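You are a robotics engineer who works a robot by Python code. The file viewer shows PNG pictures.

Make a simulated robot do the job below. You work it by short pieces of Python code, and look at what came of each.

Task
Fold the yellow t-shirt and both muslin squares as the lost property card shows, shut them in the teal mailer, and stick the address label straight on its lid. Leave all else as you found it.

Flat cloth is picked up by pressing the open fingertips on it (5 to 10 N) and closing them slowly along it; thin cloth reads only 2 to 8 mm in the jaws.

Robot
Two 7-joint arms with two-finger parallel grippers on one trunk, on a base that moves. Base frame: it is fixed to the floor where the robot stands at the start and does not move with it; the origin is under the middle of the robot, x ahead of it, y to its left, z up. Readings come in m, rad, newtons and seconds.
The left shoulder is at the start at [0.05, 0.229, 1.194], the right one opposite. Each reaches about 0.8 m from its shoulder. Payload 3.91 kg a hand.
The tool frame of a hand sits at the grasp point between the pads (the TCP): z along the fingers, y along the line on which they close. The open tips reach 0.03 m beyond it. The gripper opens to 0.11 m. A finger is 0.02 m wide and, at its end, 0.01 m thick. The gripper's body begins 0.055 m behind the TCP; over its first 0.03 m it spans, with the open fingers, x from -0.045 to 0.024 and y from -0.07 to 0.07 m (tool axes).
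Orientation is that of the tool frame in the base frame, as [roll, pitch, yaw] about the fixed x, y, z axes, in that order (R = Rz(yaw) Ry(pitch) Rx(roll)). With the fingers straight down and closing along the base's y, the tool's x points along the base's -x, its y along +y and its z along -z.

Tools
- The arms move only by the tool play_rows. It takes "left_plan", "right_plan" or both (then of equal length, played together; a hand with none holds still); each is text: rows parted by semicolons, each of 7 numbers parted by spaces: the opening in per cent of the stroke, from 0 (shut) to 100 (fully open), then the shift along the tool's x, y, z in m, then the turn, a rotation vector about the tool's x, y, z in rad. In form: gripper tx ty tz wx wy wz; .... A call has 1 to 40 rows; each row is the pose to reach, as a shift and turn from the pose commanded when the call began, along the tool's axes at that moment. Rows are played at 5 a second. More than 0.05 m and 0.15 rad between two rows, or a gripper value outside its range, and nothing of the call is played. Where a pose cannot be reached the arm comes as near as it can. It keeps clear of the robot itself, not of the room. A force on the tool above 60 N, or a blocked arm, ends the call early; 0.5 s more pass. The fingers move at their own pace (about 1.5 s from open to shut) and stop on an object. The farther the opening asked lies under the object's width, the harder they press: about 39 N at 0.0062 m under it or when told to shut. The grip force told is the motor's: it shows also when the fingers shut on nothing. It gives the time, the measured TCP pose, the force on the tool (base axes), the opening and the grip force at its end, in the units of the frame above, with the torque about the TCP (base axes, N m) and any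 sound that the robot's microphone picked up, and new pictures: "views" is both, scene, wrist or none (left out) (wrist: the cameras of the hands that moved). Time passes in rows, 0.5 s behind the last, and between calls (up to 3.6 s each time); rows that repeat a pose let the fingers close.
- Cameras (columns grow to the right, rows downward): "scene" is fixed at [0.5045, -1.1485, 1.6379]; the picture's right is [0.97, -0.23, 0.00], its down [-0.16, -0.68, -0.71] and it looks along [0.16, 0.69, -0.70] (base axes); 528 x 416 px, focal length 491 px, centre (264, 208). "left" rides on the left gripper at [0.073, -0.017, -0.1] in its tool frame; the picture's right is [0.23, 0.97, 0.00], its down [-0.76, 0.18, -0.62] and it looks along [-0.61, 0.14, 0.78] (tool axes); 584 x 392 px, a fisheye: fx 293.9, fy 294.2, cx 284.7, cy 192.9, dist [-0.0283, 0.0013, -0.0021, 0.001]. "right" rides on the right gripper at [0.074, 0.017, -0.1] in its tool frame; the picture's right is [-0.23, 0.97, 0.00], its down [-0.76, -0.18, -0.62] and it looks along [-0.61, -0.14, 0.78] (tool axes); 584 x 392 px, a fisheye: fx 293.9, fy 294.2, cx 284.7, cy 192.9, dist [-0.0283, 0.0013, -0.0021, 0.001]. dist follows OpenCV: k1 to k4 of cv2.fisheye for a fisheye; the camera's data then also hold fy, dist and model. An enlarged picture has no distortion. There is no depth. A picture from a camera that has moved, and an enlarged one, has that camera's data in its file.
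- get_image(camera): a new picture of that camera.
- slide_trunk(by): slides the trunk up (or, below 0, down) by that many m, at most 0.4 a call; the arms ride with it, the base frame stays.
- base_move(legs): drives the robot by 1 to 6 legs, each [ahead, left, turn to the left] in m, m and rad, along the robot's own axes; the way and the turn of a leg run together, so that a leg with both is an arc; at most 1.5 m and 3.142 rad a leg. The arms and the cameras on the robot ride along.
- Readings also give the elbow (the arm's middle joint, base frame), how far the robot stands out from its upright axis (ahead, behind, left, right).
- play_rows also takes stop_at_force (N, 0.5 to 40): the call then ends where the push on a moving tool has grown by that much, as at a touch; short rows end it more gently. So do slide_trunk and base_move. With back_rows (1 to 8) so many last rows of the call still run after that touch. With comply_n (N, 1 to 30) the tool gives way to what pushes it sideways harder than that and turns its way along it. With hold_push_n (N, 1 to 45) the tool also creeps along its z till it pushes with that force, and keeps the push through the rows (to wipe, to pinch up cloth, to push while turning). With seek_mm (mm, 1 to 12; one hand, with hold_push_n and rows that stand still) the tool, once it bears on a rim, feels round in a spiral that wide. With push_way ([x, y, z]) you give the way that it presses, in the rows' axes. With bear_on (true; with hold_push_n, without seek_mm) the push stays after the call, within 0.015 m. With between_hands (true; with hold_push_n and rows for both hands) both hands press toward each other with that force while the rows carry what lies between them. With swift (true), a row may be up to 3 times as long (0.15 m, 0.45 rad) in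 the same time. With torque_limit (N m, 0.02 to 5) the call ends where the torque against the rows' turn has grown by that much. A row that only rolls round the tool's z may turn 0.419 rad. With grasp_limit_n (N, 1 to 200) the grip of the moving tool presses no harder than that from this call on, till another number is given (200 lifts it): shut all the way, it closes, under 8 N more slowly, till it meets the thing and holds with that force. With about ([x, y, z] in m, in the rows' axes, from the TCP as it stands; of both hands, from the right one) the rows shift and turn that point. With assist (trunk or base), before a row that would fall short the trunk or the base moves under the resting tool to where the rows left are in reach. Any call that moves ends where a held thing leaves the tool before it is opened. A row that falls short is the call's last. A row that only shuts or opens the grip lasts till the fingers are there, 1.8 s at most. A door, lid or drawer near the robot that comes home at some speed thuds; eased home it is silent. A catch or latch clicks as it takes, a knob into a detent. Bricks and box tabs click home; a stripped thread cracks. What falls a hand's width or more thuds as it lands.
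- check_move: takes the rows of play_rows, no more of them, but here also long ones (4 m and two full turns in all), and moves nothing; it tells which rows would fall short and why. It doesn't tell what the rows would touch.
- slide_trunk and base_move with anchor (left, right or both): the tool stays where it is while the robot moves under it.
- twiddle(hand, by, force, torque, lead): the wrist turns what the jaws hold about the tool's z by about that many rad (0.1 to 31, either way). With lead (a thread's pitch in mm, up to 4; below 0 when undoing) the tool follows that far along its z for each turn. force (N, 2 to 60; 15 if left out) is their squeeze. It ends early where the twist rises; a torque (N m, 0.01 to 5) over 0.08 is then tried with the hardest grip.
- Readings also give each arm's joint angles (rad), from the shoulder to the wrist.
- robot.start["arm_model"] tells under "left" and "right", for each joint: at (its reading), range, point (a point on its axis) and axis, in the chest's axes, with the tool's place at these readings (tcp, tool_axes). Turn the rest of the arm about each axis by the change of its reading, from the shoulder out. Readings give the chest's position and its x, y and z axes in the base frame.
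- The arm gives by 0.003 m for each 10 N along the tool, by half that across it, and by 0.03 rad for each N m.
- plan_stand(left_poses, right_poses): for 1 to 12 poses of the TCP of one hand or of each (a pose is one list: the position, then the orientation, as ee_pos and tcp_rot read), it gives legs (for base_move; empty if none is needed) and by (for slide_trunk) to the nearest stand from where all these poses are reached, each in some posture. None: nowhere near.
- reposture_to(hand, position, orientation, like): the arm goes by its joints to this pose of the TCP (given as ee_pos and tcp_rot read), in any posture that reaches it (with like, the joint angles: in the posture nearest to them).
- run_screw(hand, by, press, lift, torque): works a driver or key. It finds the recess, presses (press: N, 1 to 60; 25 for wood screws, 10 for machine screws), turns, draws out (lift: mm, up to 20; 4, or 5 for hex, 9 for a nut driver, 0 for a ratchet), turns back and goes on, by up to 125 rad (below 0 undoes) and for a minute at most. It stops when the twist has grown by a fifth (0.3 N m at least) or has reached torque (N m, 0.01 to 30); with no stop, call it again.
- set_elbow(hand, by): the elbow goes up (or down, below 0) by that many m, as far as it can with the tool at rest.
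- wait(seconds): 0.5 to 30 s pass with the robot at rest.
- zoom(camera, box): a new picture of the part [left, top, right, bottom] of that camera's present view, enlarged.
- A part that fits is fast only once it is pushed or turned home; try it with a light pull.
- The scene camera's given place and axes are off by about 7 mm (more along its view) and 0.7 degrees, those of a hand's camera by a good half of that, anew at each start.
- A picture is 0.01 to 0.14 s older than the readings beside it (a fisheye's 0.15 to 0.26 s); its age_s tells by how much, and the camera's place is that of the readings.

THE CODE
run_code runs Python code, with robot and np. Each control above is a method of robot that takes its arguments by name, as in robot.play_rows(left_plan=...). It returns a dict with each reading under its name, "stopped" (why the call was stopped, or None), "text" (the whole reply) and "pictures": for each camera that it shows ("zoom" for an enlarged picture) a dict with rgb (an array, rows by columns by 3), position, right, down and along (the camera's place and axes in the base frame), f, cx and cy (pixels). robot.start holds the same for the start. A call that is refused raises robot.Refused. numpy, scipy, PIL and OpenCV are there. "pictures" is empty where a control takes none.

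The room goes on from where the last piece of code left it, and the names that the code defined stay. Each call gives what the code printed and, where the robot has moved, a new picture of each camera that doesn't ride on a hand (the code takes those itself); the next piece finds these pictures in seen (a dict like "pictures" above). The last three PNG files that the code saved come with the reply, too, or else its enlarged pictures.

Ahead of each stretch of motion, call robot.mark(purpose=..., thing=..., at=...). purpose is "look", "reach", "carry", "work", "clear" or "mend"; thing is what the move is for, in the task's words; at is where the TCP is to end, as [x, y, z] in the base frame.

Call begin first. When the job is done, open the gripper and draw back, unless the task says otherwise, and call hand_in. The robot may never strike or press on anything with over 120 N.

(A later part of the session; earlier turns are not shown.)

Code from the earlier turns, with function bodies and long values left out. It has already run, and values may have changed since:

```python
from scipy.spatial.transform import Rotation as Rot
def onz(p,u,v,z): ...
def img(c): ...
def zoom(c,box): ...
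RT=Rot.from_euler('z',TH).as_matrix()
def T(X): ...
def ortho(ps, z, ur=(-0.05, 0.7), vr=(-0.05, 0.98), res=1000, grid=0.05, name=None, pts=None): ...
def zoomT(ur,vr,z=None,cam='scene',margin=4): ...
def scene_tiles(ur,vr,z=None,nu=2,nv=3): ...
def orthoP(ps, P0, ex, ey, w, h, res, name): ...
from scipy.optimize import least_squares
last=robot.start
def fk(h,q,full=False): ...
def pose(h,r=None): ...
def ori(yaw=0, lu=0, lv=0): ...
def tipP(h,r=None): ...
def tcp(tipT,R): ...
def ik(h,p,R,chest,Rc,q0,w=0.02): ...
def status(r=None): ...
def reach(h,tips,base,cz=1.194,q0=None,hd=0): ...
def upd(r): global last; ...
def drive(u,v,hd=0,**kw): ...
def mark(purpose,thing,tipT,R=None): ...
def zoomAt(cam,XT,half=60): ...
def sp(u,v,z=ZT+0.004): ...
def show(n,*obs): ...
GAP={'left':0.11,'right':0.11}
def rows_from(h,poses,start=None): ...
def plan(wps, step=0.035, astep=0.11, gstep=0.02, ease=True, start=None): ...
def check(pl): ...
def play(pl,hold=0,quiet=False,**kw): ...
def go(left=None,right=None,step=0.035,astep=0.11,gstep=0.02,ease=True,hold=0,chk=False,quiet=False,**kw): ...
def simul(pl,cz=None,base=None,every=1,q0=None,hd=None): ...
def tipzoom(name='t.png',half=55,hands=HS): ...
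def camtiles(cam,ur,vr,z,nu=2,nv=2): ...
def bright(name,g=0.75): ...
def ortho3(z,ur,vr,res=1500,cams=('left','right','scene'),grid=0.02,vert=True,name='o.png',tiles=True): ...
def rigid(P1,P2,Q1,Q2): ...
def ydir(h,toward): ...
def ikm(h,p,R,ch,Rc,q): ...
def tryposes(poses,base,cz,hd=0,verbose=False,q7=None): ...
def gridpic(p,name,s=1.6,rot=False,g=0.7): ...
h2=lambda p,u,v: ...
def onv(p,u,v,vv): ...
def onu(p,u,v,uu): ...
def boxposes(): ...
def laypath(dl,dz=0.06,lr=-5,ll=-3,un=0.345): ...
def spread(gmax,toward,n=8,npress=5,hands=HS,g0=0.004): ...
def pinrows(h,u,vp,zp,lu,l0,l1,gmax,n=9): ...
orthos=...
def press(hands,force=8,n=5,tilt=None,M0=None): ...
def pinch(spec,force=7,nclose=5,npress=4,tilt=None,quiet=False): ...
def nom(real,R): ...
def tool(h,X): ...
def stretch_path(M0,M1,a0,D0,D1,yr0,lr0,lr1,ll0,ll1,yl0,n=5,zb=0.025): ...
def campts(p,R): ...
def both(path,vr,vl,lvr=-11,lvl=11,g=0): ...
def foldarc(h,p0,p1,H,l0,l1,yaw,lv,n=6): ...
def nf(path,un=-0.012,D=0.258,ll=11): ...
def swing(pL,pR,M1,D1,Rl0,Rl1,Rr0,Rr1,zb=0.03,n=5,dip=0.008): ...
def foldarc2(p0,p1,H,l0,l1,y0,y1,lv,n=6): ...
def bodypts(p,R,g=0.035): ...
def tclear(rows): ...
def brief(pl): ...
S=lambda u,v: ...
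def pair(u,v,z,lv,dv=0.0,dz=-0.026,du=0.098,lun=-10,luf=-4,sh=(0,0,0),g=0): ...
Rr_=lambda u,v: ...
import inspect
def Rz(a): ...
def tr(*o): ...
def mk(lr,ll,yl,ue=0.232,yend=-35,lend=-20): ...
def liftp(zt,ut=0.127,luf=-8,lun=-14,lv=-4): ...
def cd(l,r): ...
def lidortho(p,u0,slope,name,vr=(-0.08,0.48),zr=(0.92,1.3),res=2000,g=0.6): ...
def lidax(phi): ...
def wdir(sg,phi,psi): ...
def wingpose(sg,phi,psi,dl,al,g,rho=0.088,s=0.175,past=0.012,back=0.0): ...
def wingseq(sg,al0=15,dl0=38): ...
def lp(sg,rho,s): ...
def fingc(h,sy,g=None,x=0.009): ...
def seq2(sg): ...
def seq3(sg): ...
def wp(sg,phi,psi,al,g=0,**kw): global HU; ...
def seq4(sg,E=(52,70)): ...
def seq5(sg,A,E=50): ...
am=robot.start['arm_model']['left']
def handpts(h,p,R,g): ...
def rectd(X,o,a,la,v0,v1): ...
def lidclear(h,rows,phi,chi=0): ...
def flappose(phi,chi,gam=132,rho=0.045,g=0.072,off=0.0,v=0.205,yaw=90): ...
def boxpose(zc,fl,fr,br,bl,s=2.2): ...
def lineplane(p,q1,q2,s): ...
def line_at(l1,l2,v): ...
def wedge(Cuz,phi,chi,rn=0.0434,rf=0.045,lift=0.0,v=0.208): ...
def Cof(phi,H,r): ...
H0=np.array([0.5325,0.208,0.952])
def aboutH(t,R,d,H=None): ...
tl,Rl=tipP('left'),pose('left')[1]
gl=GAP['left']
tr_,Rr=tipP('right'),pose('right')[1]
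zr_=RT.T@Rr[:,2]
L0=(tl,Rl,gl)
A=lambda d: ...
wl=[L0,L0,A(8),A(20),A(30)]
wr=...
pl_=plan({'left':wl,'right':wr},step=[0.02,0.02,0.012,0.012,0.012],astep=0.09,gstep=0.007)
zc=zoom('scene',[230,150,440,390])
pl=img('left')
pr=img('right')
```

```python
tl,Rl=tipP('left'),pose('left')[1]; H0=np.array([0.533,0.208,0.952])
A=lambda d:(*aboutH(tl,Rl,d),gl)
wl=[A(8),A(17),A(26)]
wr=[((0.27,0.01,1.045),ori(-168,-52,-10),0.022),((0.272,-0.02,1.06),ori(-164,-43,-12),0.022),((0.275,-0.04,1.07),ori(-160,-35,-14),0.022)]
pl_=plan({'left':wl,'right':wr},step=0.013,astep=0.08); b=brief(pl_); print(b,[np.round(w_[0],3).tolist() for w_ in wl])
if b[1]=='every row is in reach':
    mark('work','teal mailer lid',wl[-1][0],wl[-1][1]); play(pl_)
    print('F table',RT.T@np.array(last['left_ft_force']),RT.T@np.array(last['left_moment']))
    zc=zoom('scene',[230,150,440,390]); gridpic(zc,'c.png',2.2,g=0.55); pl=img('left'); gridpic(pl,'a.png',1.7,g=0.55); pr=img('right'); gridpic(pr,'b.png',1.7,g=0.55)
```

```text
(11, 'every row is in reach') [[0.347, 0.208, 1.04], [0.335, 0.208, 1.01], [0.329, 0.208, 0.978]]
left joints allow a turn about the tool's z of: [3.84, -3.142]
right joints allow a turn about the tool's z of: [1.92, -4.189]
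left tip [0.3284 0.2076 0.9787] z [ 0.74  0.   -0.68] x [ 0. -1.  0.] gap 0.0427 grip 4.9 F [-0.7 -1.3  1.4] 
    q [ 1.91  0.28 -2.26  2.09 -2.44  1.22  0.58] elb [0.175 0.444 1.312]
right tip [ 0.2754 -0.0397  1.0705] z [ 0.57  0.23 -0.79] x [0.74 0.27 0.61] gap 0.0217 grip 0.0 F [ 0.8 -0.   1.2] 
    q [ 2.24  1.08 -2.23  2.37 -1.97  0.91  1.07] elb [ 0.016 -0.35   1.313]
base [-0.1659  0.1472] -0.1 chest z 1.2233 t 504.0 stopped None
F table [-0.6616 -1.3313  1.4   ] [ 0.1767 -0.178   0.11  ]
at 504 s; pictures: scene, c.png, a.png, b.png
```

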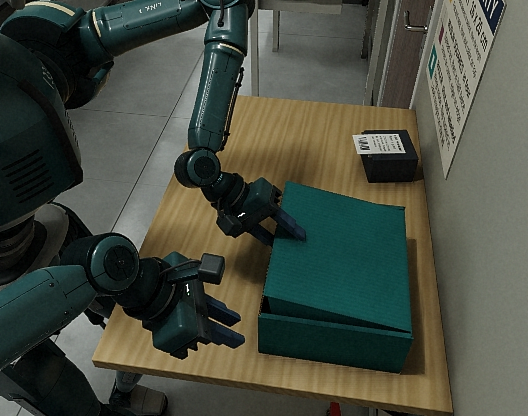

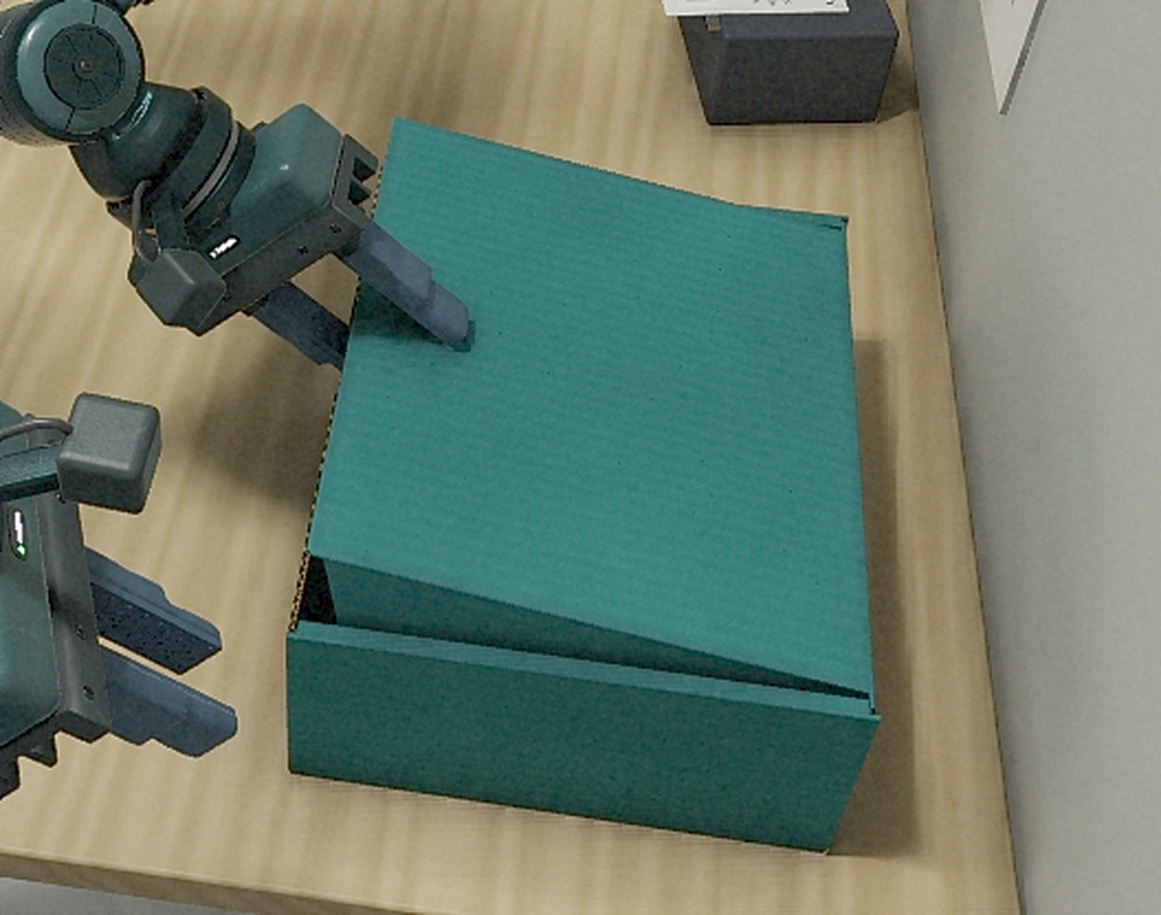

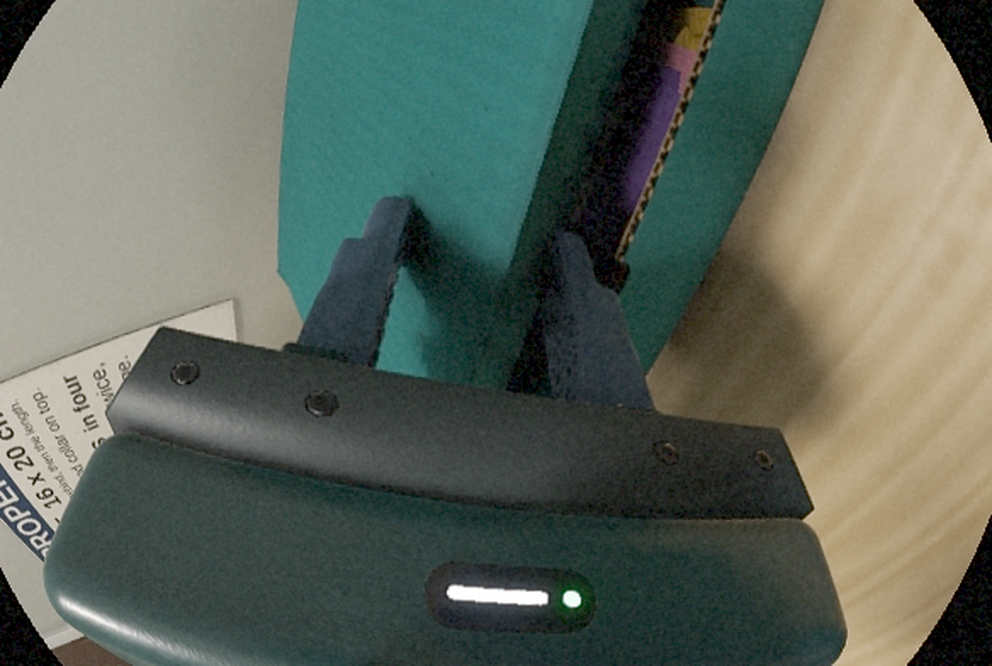

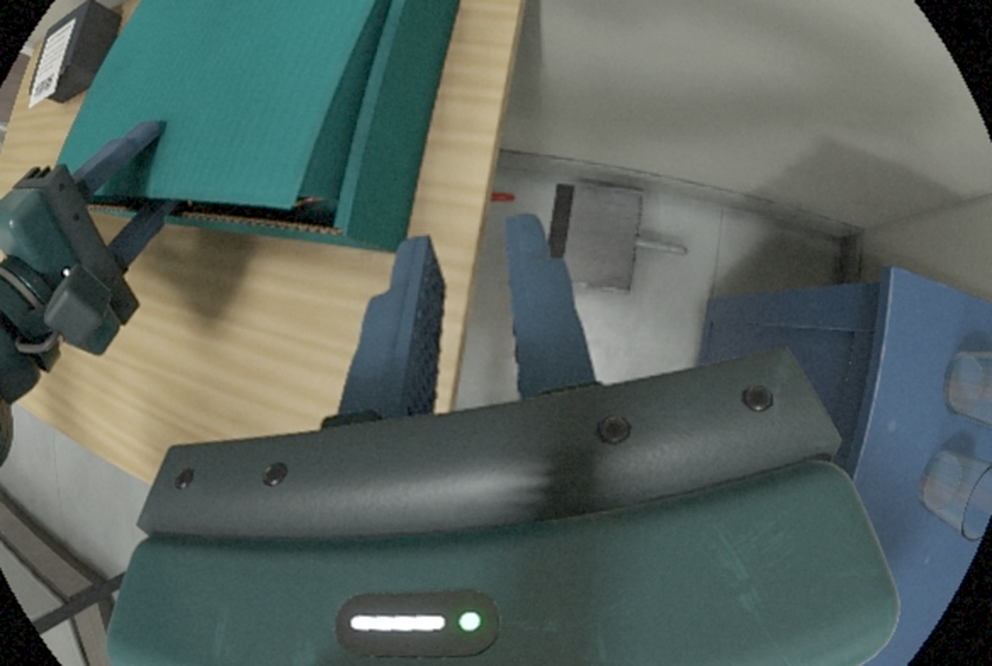

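```python
def FN(F,N,v=0.208):
    F=np.array([F[0],v,F[1]]); N=np.array([N[0],v,N[1]]); d=F-N
    return ((F+N)/2,ori(90,-np.degrees(np.arctan2(d[2],d[0])),0),float(np.linalg.norm(d)))
wl=[FN((0.342,0.991),(0.298,0.9665)),FN((0.3405,0.9855),(0.283,0.972)),FN((0.339,0.973),(0.277,0.966))]
pl_=plan({'left':wl},step=0.006,astep=0.07,gstep=0.004); b=brief(pl_); print(b)
w2=[FN((0.338,0.950),(0.275,0.9445))]
print(brief(plan({'left':wl+w2})))
if b[1]=='every row is in reach':
    mark('work','teal mailer lid',w2[0][0],w2[0][1]); play(pl_)
    print('F table',RT.T@np.array(last['left_ft_force']),RT.T@np.array(last['left_moment']))
    zc=zoom('scene',[230,150,440,390]); gridpic(zc,'c.png',2.2,g=0.55); pl=img('left'); gridpic(pl,'a.png',1.7,g=0.55)
```

```text
(12, 'every row is in reach')
(9, 'every row is in reach')
left joints allow a turn about the tool's z of: [2.618, -3.491]
left tip [0.308  0.2075 0.9691] z [ 0.11 -0.   -0.99] x [-0. -1.  0.] gap 0.0616 grip 0.5 F [ 1.  -0.6  1. ] 
    q [ 1.9   0.33 -2.1   1.7  -1.4   1.09 -0.3 ] elb [0.171 0.459 1.311]
right tip [ 0.2756 -0.0397  1.0704] z [ 0.57  0.23 -0.79] x [0.74 0.27 0.61] gap 0.0217 grip 0.1 F [0.9 0.1 1.5] 
    q [ 2.24  1.08 -2.23  2.37 -1.98  0.91  1.08] elb [ 0.016 -0.35   1.313]
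base [-0.1659  0.1472] -0.1 chest z 1.2233 t 506.9 stopped None
F table [ 0.9791 -0.5842  1.    ] [ 0.1113 -0.0103  0.01  ]
at 507 s; pictures: scene, c.png, a.png
```

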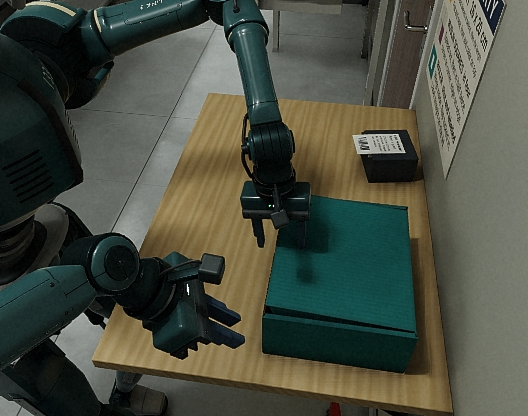

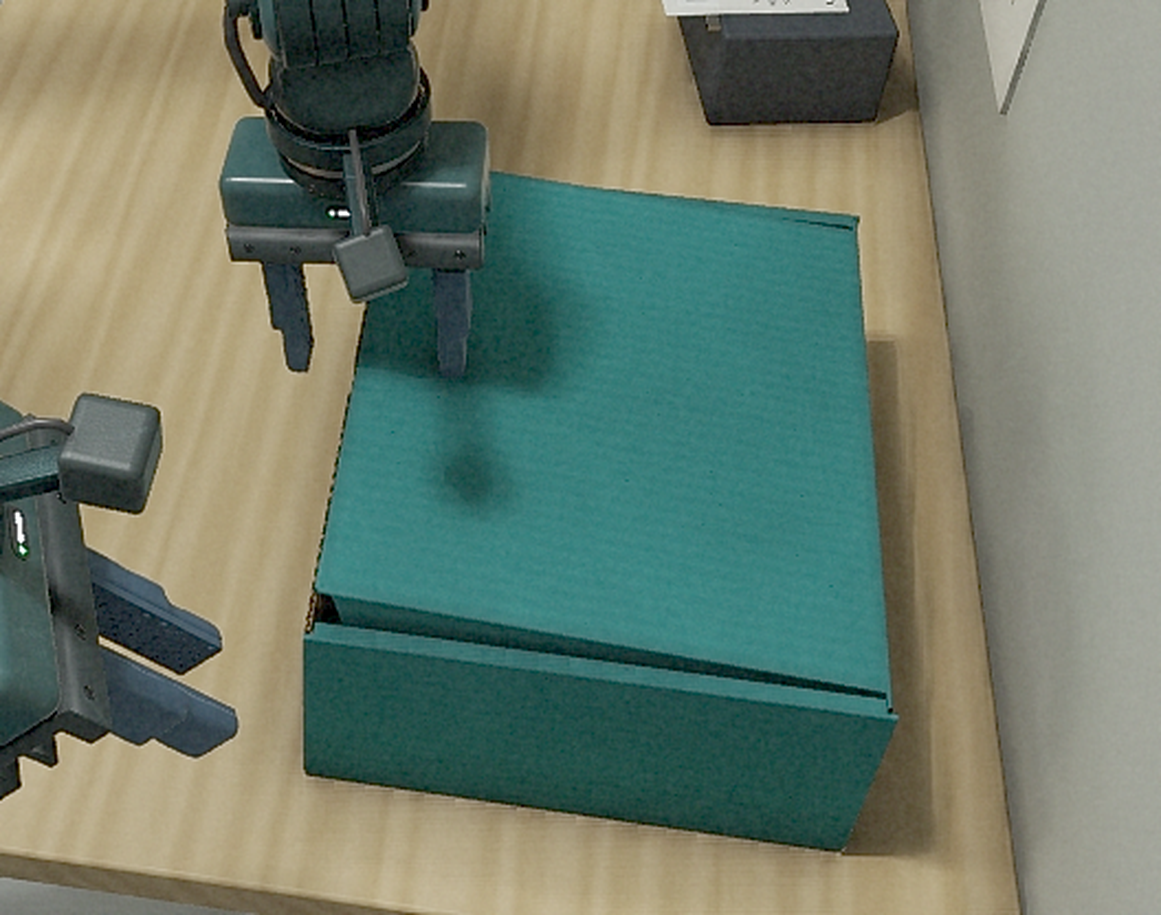

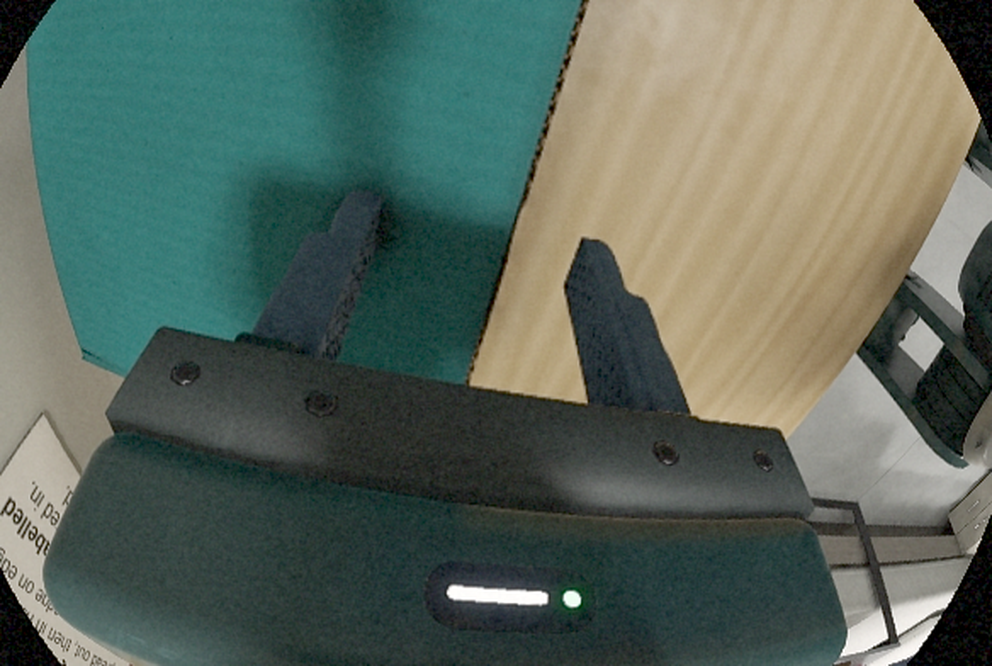

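```python
w2=[FN((0.3385,0.943),(0.2765,0.9375))]
r=go(left=w2,step=0.004,stop_at_force=8,ease=False)
print([l for l in r['text'].split('\n') if 'sound' in l.lower() or 'click' in l.lower()])
print('F table',RT.T@np.array(last['left_ft_force']))
zc=zoom('scene',[230,150,440,390]); gridpic(zc,'c.png',2.2,g=0.55); pl=img('left'); gridpic(pl,'a.png',1.7,g=0.55)
```

```text
left joints allow a turn about the tool's z of: [2.618, -3.491]
stopped in row 8 (left hand): the force on the tool changed by as much as was asked; the commanded pose now lies on the row's line, as far along as the tool got
left tip [0.3087 0.2083 0.9463] z [ 0.1  0.  -1. ] x [ 0.01 -1.   -0.  ] gap 0.0612 grip 0.0 F [ 0.4 -0.7  1. ] 
    q [ 1.85  0.32 -2.12  1.67 -1.43  1.07 -0.3 ] elb [0.176 0.454 1.297]
right tip [ 0.2753 -0.0398  1.0704] z [ 0.57  0.23 -0.79] x [0.74 0.27 0.61] gap 0.0217 grip 0.1 F [0.8 0.3 1.3] 
    q [ 2.24  1.08 -2.23  2.37 -1.97  0.91  1.08] elb [ 0.016 -0.35   1.313]
base [-0.1658  0.1471] -0.1 chest z 1.2232 t 509.2 stopped stopped in row 8 (left hand): the force on the tool changed by as much as was asked; the commanded pose now lies on the row's line, as far along as the tool got
[]
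F table [ 0.3838 -0.709   1.    ]
at 509 s; pictures: scene, c.png, a.png
```

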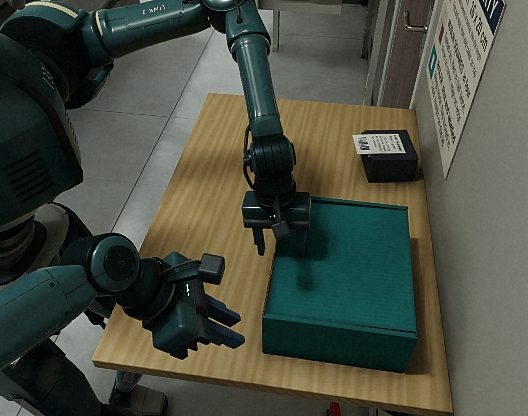

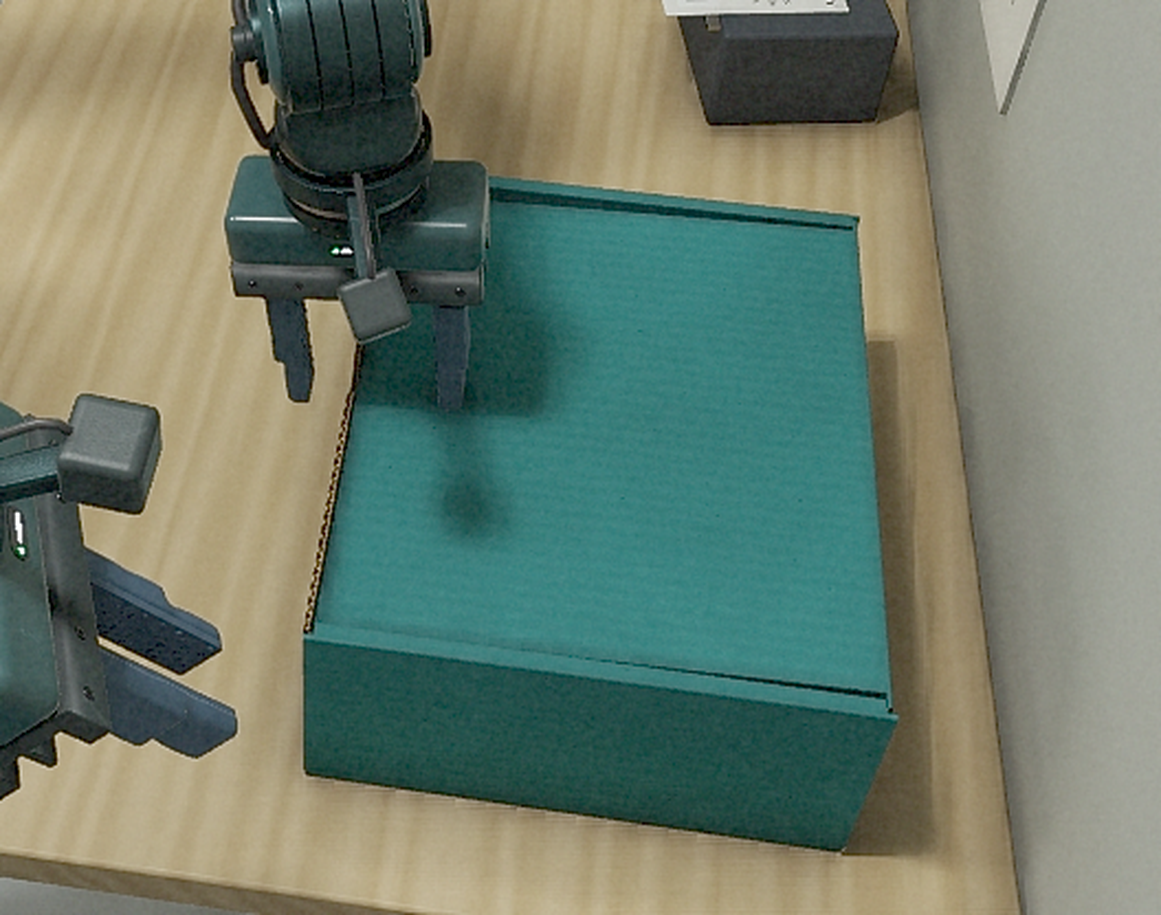

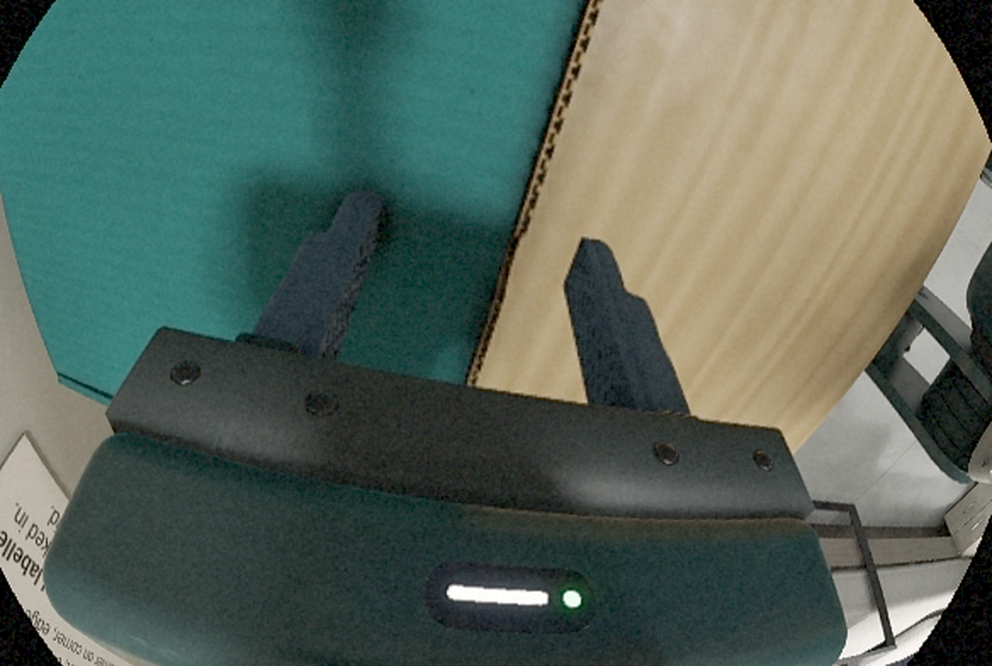

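```python
zd=zoom('scene',[345,120,430,190]); gridpic(zd,'a.png',2.2,g=0.6); pr=img('right'); zr=zoom('right',[0,0,100,90]); gridpic(zr,'b.png',1.7,g=0.6)
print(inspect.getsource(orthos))
```

```text
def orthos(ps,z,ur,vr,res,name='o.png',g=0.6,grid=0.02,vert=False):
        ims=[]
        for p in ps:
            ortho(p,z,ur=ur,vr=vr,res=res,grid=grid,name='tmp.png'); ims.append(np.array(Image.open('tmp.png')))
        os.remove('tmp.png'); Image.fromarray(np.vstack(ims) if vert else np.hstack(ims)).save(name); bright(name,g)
at 509 s; pictures: a.png, b.png
```

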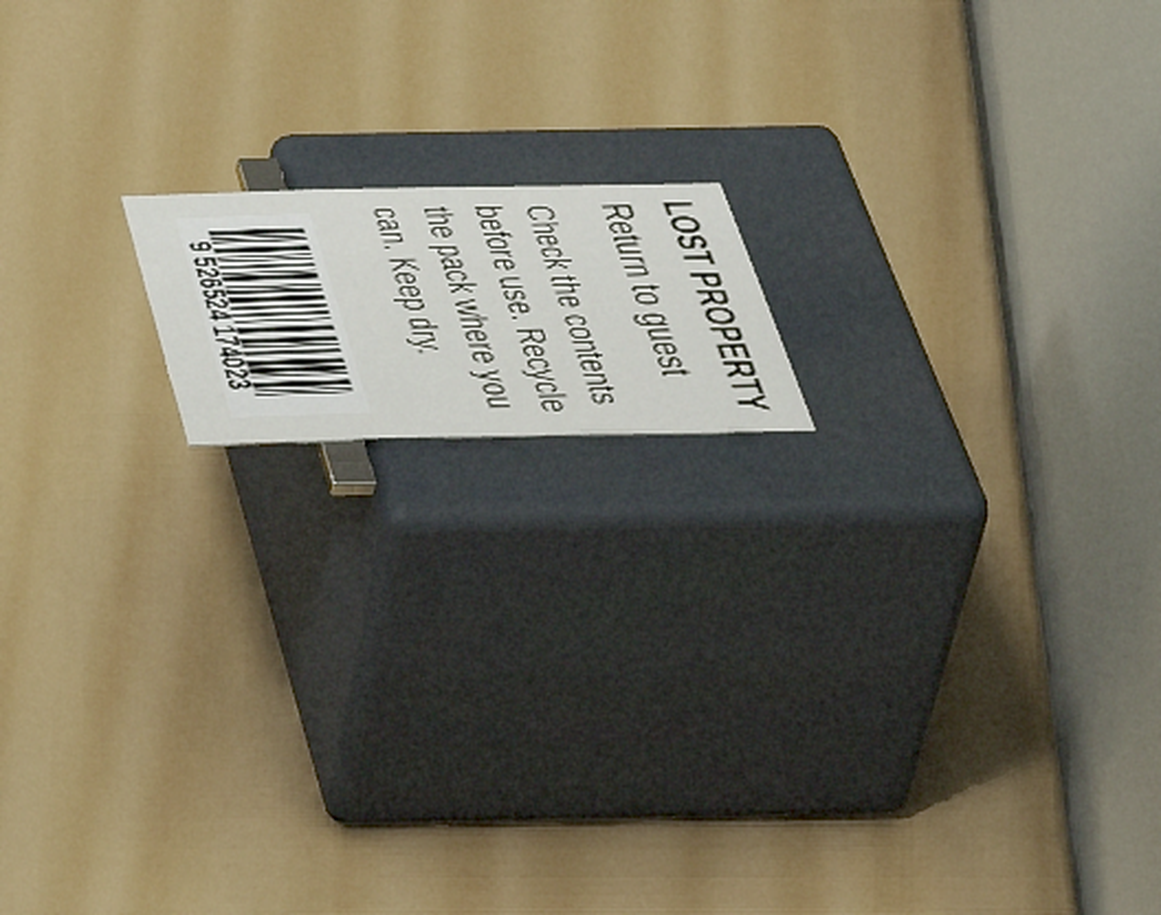

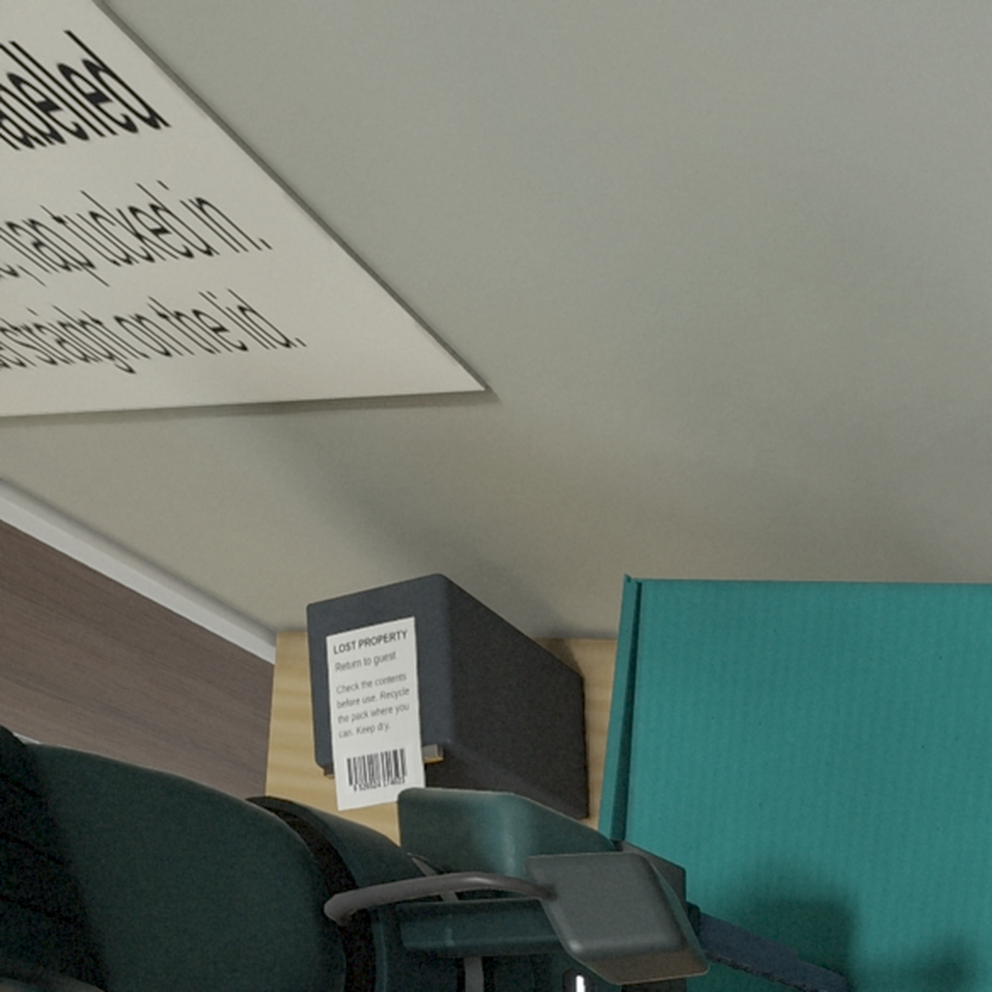

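```python
for n,a,b in [('NL',(121,197),(338,810)),('FR',(816,429),(414,617)),('FL',(721,182),(326,633)),('bar R',(332,485),(442,757)),('foot',(335,820),(587,817))]:
    show(n,(zd,a[0]/2.2,a[1]/2.2),(zr,b[0]/1.7,b[1]/1.7))
f=T(onz(zd,335/2.2,820/2.2,0.8325)); print('foot',f,T(onz(zd,905/2.2,810/2.2,0.8325)))
print('top',onv(zd,385/2.2,520/2.2,f[1]))
for z in (0.92,0.93):
    Q=[T(onz(zd,a[0]/2.2,a[1]/2.2,z)) for a in [(121,197),(189,445),(816,429),(721,182),(332,483),(238,160)]]
    print(z,np.array(Q)); print('w',np.linalg.norm(Q[0]-Q[1]),np.linalg.norm(Q[2]-Q[3]),'l',np.linalg.norm(Q[1]-Q[2]),np.linalg.norm(Q[0]-Q[3]),'ang',np.degrees(np.arctan2(*(Q[2]-Q[1])[[1,0]])),np.degrees(np.arctan2(*(Q[3]-Q[0])[[1,0]])))
```

```text
NL [0.4309 0.6343 0.9147] [0.0094, 0.0094]
FR [0.5602 0.5922 0.9085] [0.0099, 0.0099]
FL [0.545  0.6599 0.913 ] [0.0098, 0.0098]
bar R [0.4725 0.5605 0.9085] [0.0083, 0.0083]
foot [0.4834 0.5543 0.8363] [0.0098, 0.0098]
foot [0.4896 0.5474 0.8325] [0.5961 0.5656 0.8325]
top [0.4879 0.5474 0.9047]
0.92 [[0.4376 0.6177 0.92  ]
 [0.4508 0.5444 0.92  ]
 [0.5622 0.5651 0.92  ]
 [0.5491 0.6385 0.92  ]
 [0.4761 0.5371 0.92  ]
 [0.4593 0.6326 0.92  ]]
w 0.07443419640933933 0.07454958605894714 l 0.11327931929749904 0.11337015598137491 ang 10.501764282894813 10.559826315030282
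0.93 [[0.4366 0.6037 0.93  ]
 [0.4496 0.5315 0.93  ]
 [0.5594 0.5519 0.93  ]
 [0.5465 0.6242 0.93  ]
 [0.4745 0.5243 0.93  ]
 [0.4579 0.6184 0.93  ]]
w 0.07339736403144088 0.07351114635900349 l 0.11170139313372283 0.11179096450649859 ang 10.501764282894866 10.559826315030216
at 509 s; pictures: none, as the robot has not moved
```

```python
print(last['trunk travel left (down, up)'],last['stands out'])
def lvl(yaw,pitch,side=1):
    # fingers along heading yaw (deg from +u), pitched down; jaws vertical; camera to the hand's left (side=1) or right (side=-1)
    a,b=np.radians(yaw),np.radians(pitch); z=np.array([np.cos(a)*np.cos(b),np.sin(a)*np.cos(b),-np.sin(b)]); x=side*np.array([-np.sin(a),np.cos(a),0]); y=np.cross(z,x)
    return RT@np.column_stack([x,y,z])
ch=np.array(last['chest position'],float); Rc=np.array(last['chest axes']).T
lo=np.array([j[0] for j in am['range']]); hi=np.array([j[1] for j in am['range']])
rng=np.random.default_rng(0)
def sols(h,t,R,ch=ch,N=60):
    S=[]
    for i in range(N):
        q=np.array([1.3,0.6,-1.2,1.6,0,0,0])+rng.normal(size=7)*[0.6,0.5,0.7,0.4,1.5,1,1.6]; q=np.clip(q,lo+0.05,hi-0.05)
        q,e,a=ik(h,tcp(t,R),R,ch,Rc,q)
        if e<0.002 and a<0.01: S.append((min((q-lo).min(),(hi-q).min()),q,T(ch+Rc@fk(h,q,True)[2][3])))
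    return S
for name,t,yw,pt in [('label',(0.458,0.606,0.917),10.5,5),('lid',(0.378,0.207,0.966),-1,8)]:
    for side in (1,-1):
        S=sols('left',t,lvl(yw,pt,side),N=40); S.sort(key=lambda s:-s[0]); print(name,side,len(S))
        for m,q,el in S[:5]: print('   %.2f'%m,q.round(2),el.round(2))
```

```text
[-0.444, 0.059] [0.52, 0.3, 0.38, 0.56]
label 1 40
   1.14 [ 0.7   1.06 -1.28  1.37 -0.97 -0.68  0.81] [-0.    0.63  1.1 ]
   1.14 [ 0.55  1.03 -1.05  1.37 -1.01 -0.61  0.73] [-0.01  0.63  1.08]
   1.14 [ 0.21  0.77 -0.35  1.37 -1.06 -0.31  0.33] [-0.05  0.58  1.  ]
   1.14 [ 0.58  1.03 -1.1   1.37 -1.   -0.62  0.75] [-0.01  0.63  1.08]
   1.14 [ 0.71  1.06 -1.3   1.37 -0.96 -0.68  0.81] [-0.    0.64  1.1 ]
label -1 39
   0.83 [ 0.15  0.48  0.04  1.37 -0.13 -0.1   2.17] [-0.05  0.52  0.96]
   0.79 [ 0.27  0.86 -0.53  1.37  2.07  0.4   0.48] [-0.04  0.6   1.03]
   0.79 [ 0.29  0.88 -0.57  1.37  2.07  0.42  0.5 ] [-0.04  0.61  1.03]
   0.79 [ 0.22  0.8  -0.41  1.37  2.08  0.34  0.39] [-0.05  0.59  1.01]
   0.78 [ 0.36  0.94 -0.72  1.37  2.08  0.49  0.59] [-0.03  0.62  1.05]
lid 1 37
   0.63 [ 0.56  0.44 -1.2   1.88 -0.7  -1.22 -0.16] [0.05 0.49 0.98]
   0.63 [ 0.56  0.43 -1.19  1.88 -0.71 -1.22 -0.16] [0.04 0.49 0.98]
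   0.63 [ 0.73  0.48 -1.39  1.88 -0.63 -1.32 -0.03] [0.08 0.5  1.01]
   0.63 [ 0.79  0.49 -1.47  1.88 -0.6  -1.35  0.02] [0.09 0.5  1.03]
   0.63 [ 0.57  0.44 -1.21  1.88 -0.7  -1.23 -0.15] [0.05 0.49 0.98]
lid -1 32
   0.44 [ 0.53  0.42 -1.16  1.88  2.42  1.2  -0.18] [0.04 0.48 0.98]
   0.43 [ 0.55  0.43 -1.19  1.88  2.43  1.21 -0.17] [0.04 0.49 0.98]
   0.43 [ 0.56  0.44 -1.2   1.88  2.44  1.22 -0.16] [0.04 0.49 0.98]
   0.41 [ 0.17  0.17 -0.72  1.88 -0.85 -0.88  2.6 ] [-0.05  0.41  0.92]
   0.40 [ 0.62  0.45 -1.27  1.88  2.46  1.26 -0.11] [0.06 0.49 0.99]
at 509 s; pictures: none, as the robot has not moved
```

```python
ax=np.array([np.cos(np.radians(10.5)),np.sin(np.radians(10.5)),0]); E0=np.array([0.441,0.603,0.917]); RLb=lvl(10.5,4)
preT=E0-0.04*ax+[0,0,0.003]
q0=np.array(last['left_joint angles']); q1,e,a=ik('left',tcp(preT-0.03*ax+[0,0,0.015],RLb),RLb,ch,Rc,np.array([0.8,1.06,-1.4,1.5,-0.97,-0.75,0.85])); print(q1.round(2),e)
def fkT(h,q):
    p,R=fk(h,q); p=ch+Rc@p; R=Rc@R; return T(p+0.03*R[:,2]),R
d0=tipP('left')-fkT('left',q0)[0]
wl=[(tipP('left')+[0,0.002,0.03],pose('left')[1],0.058)]
for s in (0.15,0.3,0.45,0.6,0.75,0.88,1.0):
    t,R=fkT('left',q0+(q1-q0)*s); print(s,t,(RT.T@R[:,2]).round(2),(RT.T@R[:,0]).round(2))
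```

```text
[ 0.69  1.28 -1.46  1.74 -0.93 -0.93  0.8 ] 8.412533991744408e-06
0.15 [0.3006 0.1606 0.9248] [ 0.04 -0.4  -0.92] [ 0.33 -0.86  0.39]
0.3 [0.3188 0.144  0.9274] [ 0.14 -0.68 -0.72] [ 0.66 -0.48  0.58]
0.45 [0.3572 0.1723 0.9347] [ 0.36 -0.79 -0.5 ] [0.83 0.03 0.56]
0.6 [0.3969 0.2484 0.9348] [ 0.65 -0.69 -0.33] [0.75 0.51 0.41]
0.75 [0.4164 0.3634 0.9284] [ 0.88 -0.43 -0.22] [0.47 0.85 0.22]
0.88 [0.406  0.4808 0.926 ] [ 0.98 -0.12 -0.15] [0.13 0.99 0.09]
1.0 [0.3722 0.5902 0.935 ] [ 0.98  0.18 -0.07] [-0.18  0.98  0.  ]
at 509 s; pictures: none, as the robot has not moved
```

```python
def ikpos(h,t,qs):
    def f(q): return np.r_[(fkT(h,q)[0]-t)*30,(q-qs)*np.array([0.5,0.5,0.7,0.5,1.5,1.5,1.5])]
    return least_squares(f,qs).x
tips=[(0.31,0.215,0.995),(0.325,0.25,1.03),(0.345,0.32,1.04),(0.36,0.41,1.025),(0.365,0.50,0.99),(0.365,0.565,0.955),(0.375,0.591,0.93)]
ss=[0.03,0.2,0.4,0.58,0.75,0.9,1.0]
wl=[]
for t,s in zip(tips,ss):
    q=ikpos('left',np.array(t),q0+(q1-q0)*s); tt,R=fkT('left',q)
    if s==1.0: R=RLb
    wl.append((t,R,0.058-0.03*s)); print(t,q.round(2),(RT.T@R[:,2]).round(2),(RT.T@R[:,0]).round(2))
wl.append((preT,RLb,0.026))
pl_=plan({'left':wl},step=0.035,astep=0.12)
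def boxd(X,lo_,hi_): return np.linalg.norm(np.maximum(0,np.maximum(np.array(lo_)-X,X-np.array(hi_))),axis=1).min()
print('mailer',[round(boxd(handpts('left',*r),(0.297,0.055,0.84),(0.545,0.357,0.957)),3) for r in pl_['left']])
print('table',min(handpts('left',*r)[:,2].min() for r in pl_['left']))
simul(pl_,every=3)
ext=[(E0+0.018*ax,RLb,0.026),(E0+[-0.03,-0.01,0.05],RLb,0.026),((0.37,0.4,1.0),lvl(4,6),0.026),((0.378,0.207,0.966),lvl(-1,8),0.026)]
print(brief(pl_)); print(brief(plan({'left':wl+ext},step=0.048,astep=0.145)))
```

```text
(0.31, 0.215, 0.995) [ 1.96  0.44 -2.09  1.78 -1.4   1.02 -0.26] [ 0.16 -0.1  -0.98] [ 0.05 -0.99  0.11]
(0.325, 0.25, 1.03) [ 1.85  0.89 -1.98  1.91 -1.32  0.69 -0.08] [ 0.26 -0.55 -0.79] [ 0.48 -0.64  0.6 ]
(0.345, 0.32, 1.04) [ 1.54  1.24 -1.81  1.99 -1.22  0.28  0.14] [ 0.54 -0.7  -0.47] [0.71 0.09 0.7 ]
(0.36, 0.41, 1.025) [ 1.26  1.41 -1.7   2.   -1.14 -0.09  0.34] [ 0.8  -0.53 -0.29] [0.59 0.61 0.52]
(0.365, 0.5, 0.99) [ 1.    1.45 -1.61  1.94 -1.06 -0.44  0.53] [ 0.95 -0.25 -0.21] [0.31 0.9  0.32]
(0.365, 0.565, 0.955) [ 0.79  1.39 -1.52  1.84 -0.98 -0.73  0.69] [ 0.99  0.01 -0.14] [0.01 0.99 0.15]
(0.375, 0.591, 0.93) [ 0.69  1.27 -1.46  1.72 -0.93 -0.93  0.8 ] [ 0.98  0.18 -0.07] [-0.18  0.98  0.  ]
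mailer [np.float64(0.011), np.float64(0.035), np.float64(0.043), np.float64(0.05), np.float64(0.056), np.float64(0.06), np.float64(0.063), np.float64(0.063), np.float64(0.063), np.float64(0.063), np.float64(0.063), np.float64(0.062), np.float64(0.061), np.float64(0.06), np.float64(0.059), np.float64(0.057), np.float64(0.054), np.float64(0.055), np.float64(0.061), np.float64(0.072), np.float64(0.084), np.float64(0.099), np.float64(0.114), np.float64(0.129), np.float64(0.138), np.float64(0.149), np.float64(0.159), np.float64(0.167), np.float64(0.172), np.float64(0.172), np.float64(0.171)]
table 0.8560998167500629
left 0 [0.309 0.21  0.965] err 0.000 0.00 [ 1.89  0.36 -2.11  1.71 -1.42  1.06 -0.28] elb [0.17 0.47 1.31]
left 3 [0.313 0.224 1.011] err 0.000 0.00 [ 1.94  0.58 -2.05  1.83 -1.37  0.95 -0.21] elb [0.14 0.53 1.31]
left 6 [0.321 0.24  1.026] err 0.000 0.00 [ 1.9   0.78 -2.01  1.88 -1.33  0.79 -0.12] elb [0.11 0.58 1.29]
left 9 [0.329 0.261 1.033] err 0.000 0.00 [ 1.84  0.96 -2.    1.94 -1.29  0.59 -0.03] elb [0.07 0.62 1.27]
left 12 [0.338 0.291 1.038] err 0.000 0.00 [ 1.77  1.12 -2.    1.98 -1.23  0.4   0.06] elb [0.04 0.64 1.25]
left 15 [0.347 0.329 1.04 ] err 0.000 0.00 [ 1.67  1.26 -1.98  2.01 -1.12  0.19  0.11] elb [-0.    0.66  1.23]
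left 18 [0.357 0.384 1.031] err 0.000 0.00 [ 1.43  1.38 -1.82  2.01 -1.04 -0.    0.17] elb [-0.04  0.67  1.21]
left 21 [0.363 0.448 1.013] err 0.000 0.00 [ 1.22  1.44 -1.73  1.99 -1.12 -0.25  0.43] elb [-0.06  0.68  1.2 ]
left 24 [0.365 0.517 0.982] err 0.000 0.00 [ 1.12  1.44 -1.77  1.92 -1.06 -0.53  0.6 ] elb [-0.06  0.68  1.19]
left 27 [0.366 0.575 0.947] err 0.000 0.00 [ 1.01  1.36 -1.8   1.81 -0.97 -0.85  0.78] elb [-0.05  0.67  1.17]
left 30 [0.402 0.596 0.92 ] err 0.000 0.00 [ 0.96  1.19 -1.78  1.6  -0.9  -0.94  0.91] elb [-0.01  0.65  1.14]
(31, 'every row is in reach')
(36, 'every row is in reach')
at 509 s; pictures: scene
```

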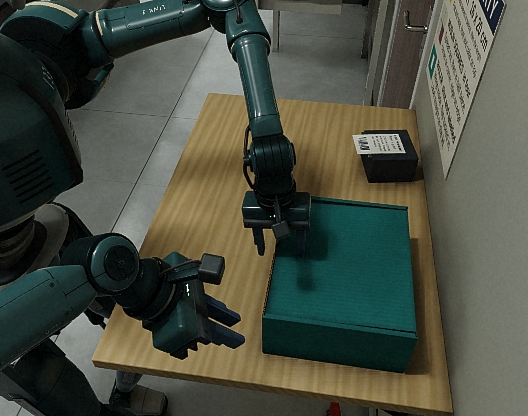

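```python
mark('reach','address label',E0+0.018*ax,RLb)
pl_=plan({'left':wl},step=0.035,astep=0.13); play(pl_)
zc=zoom('scene',[230,100,450,390]); gridpic(zc,'c.png',2.2,g=0.55); pl=img('left'); gridpic(pl,'a.png',1.7,g=0.6); zd=zoom('scene',[325,115,425,190]); gridpic(zd,'b.png',2.2,g=0.6)
```

```text
left joints allow a turn about the tool's z of: [4.014, -2.269]
left tip [0.4025 0.5965 0.9185] z [ 0.98  0.18 -0.08] x [-0.18  0.98 -0.  ] gap 0.0273 grip 0.0 F [-0.2 -2.1 -0.7] 
    q [ 0.65  1.19 -1.36  1.59 -0.96 -0.83  0.82] elb [-0.031  0.655  1.119]
right tip [ 0.2754 -0.0397  1.0705] z [ 0.57  0.23 -0.79] x [0.74 0.27 0.61] gap 0.0217 grip 0.0 F [0.9 0.  1.3] 
    q [ 2.24  1.08 -2.23  2.37 -1.97  0.91  1.07] elb [ 0.016 -0.35   1.313]
base [-0.1659  0.1472] -0.1 chest z 1.2229 t 515.6 stopped None
at 516 s; pictures: scene, c.png, a.png, b.png
```

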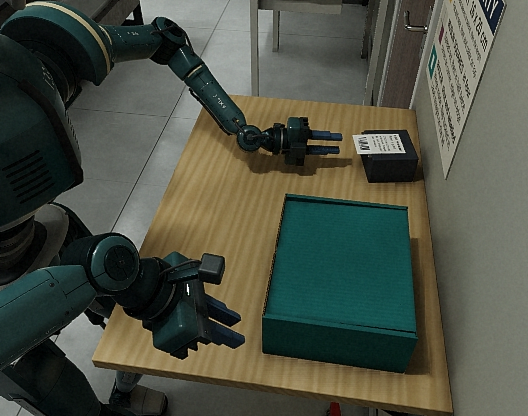

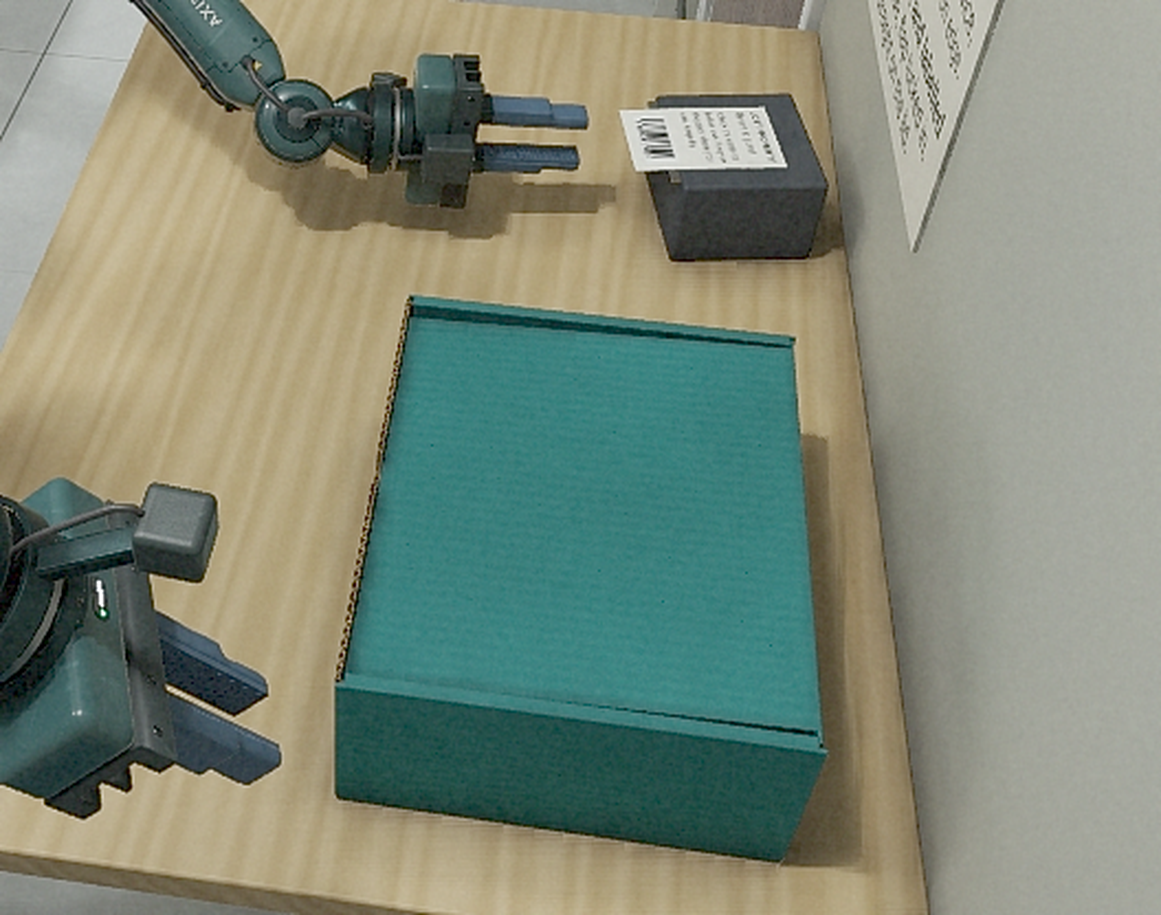

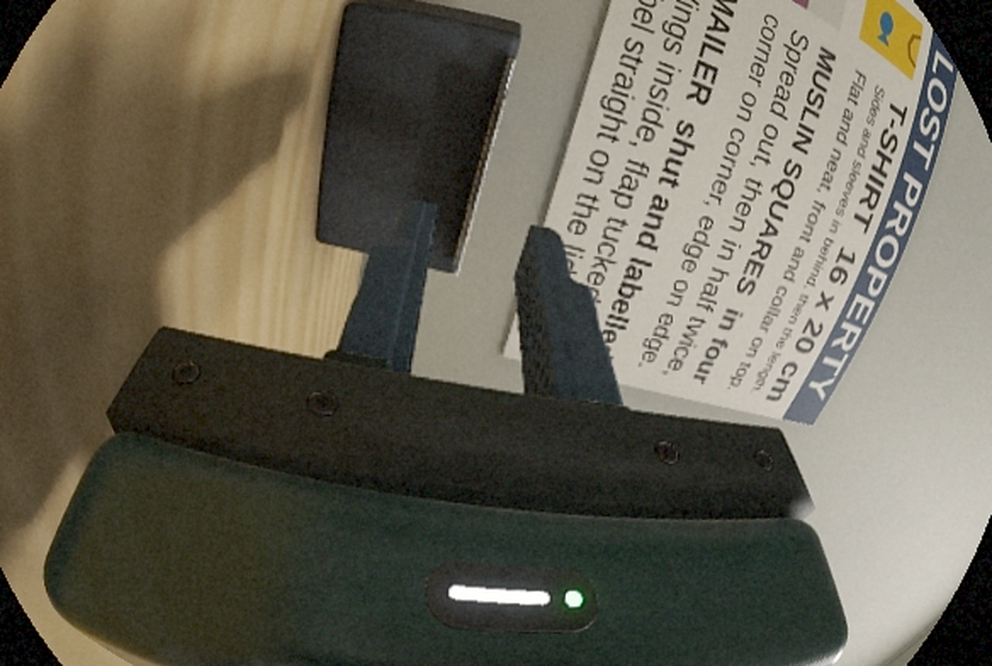

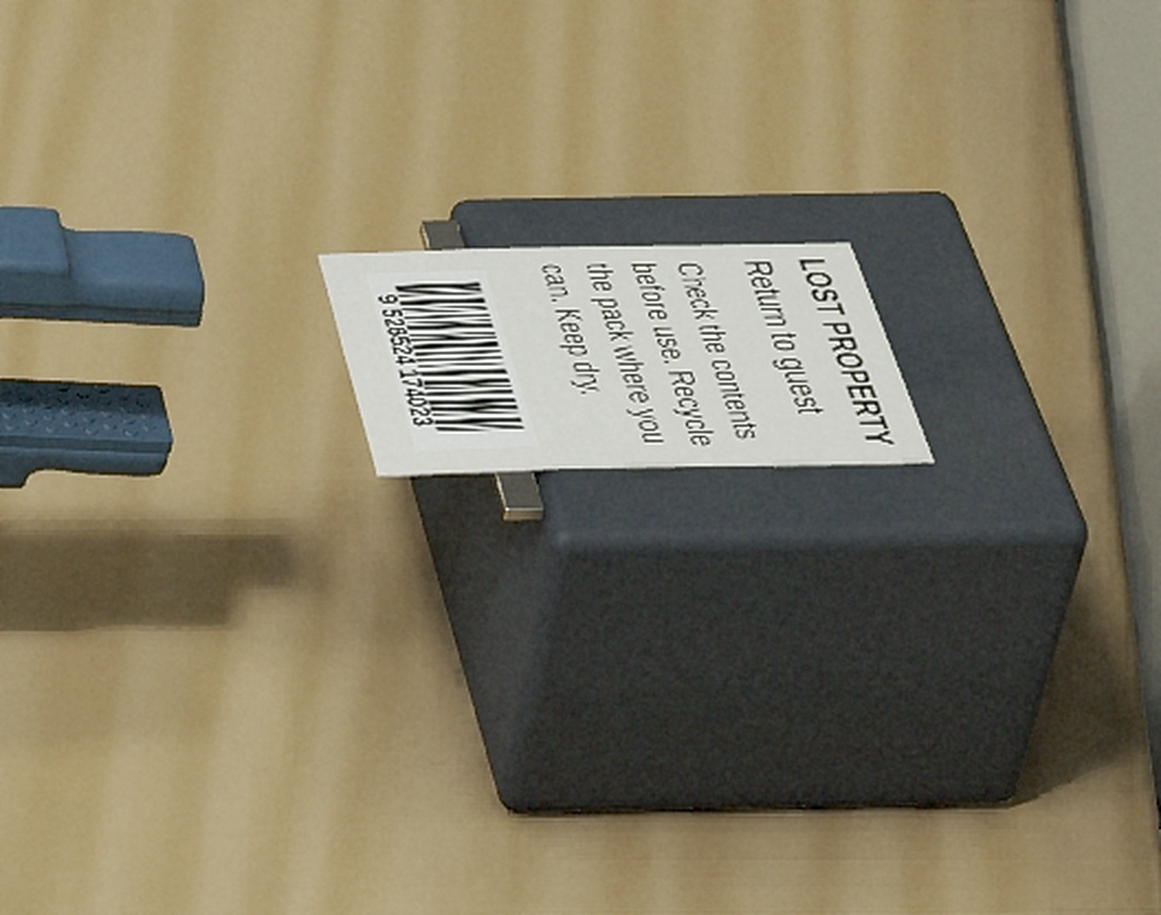

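```python
zl=zoom('left',[215,10,375,180]); gridpic(zl,'a.png',1.7,g=0.55); print(T(zl['position']))
```

```text
[0.2614 0.6444 0.9121]
at 516 s; pictures: a.png
```

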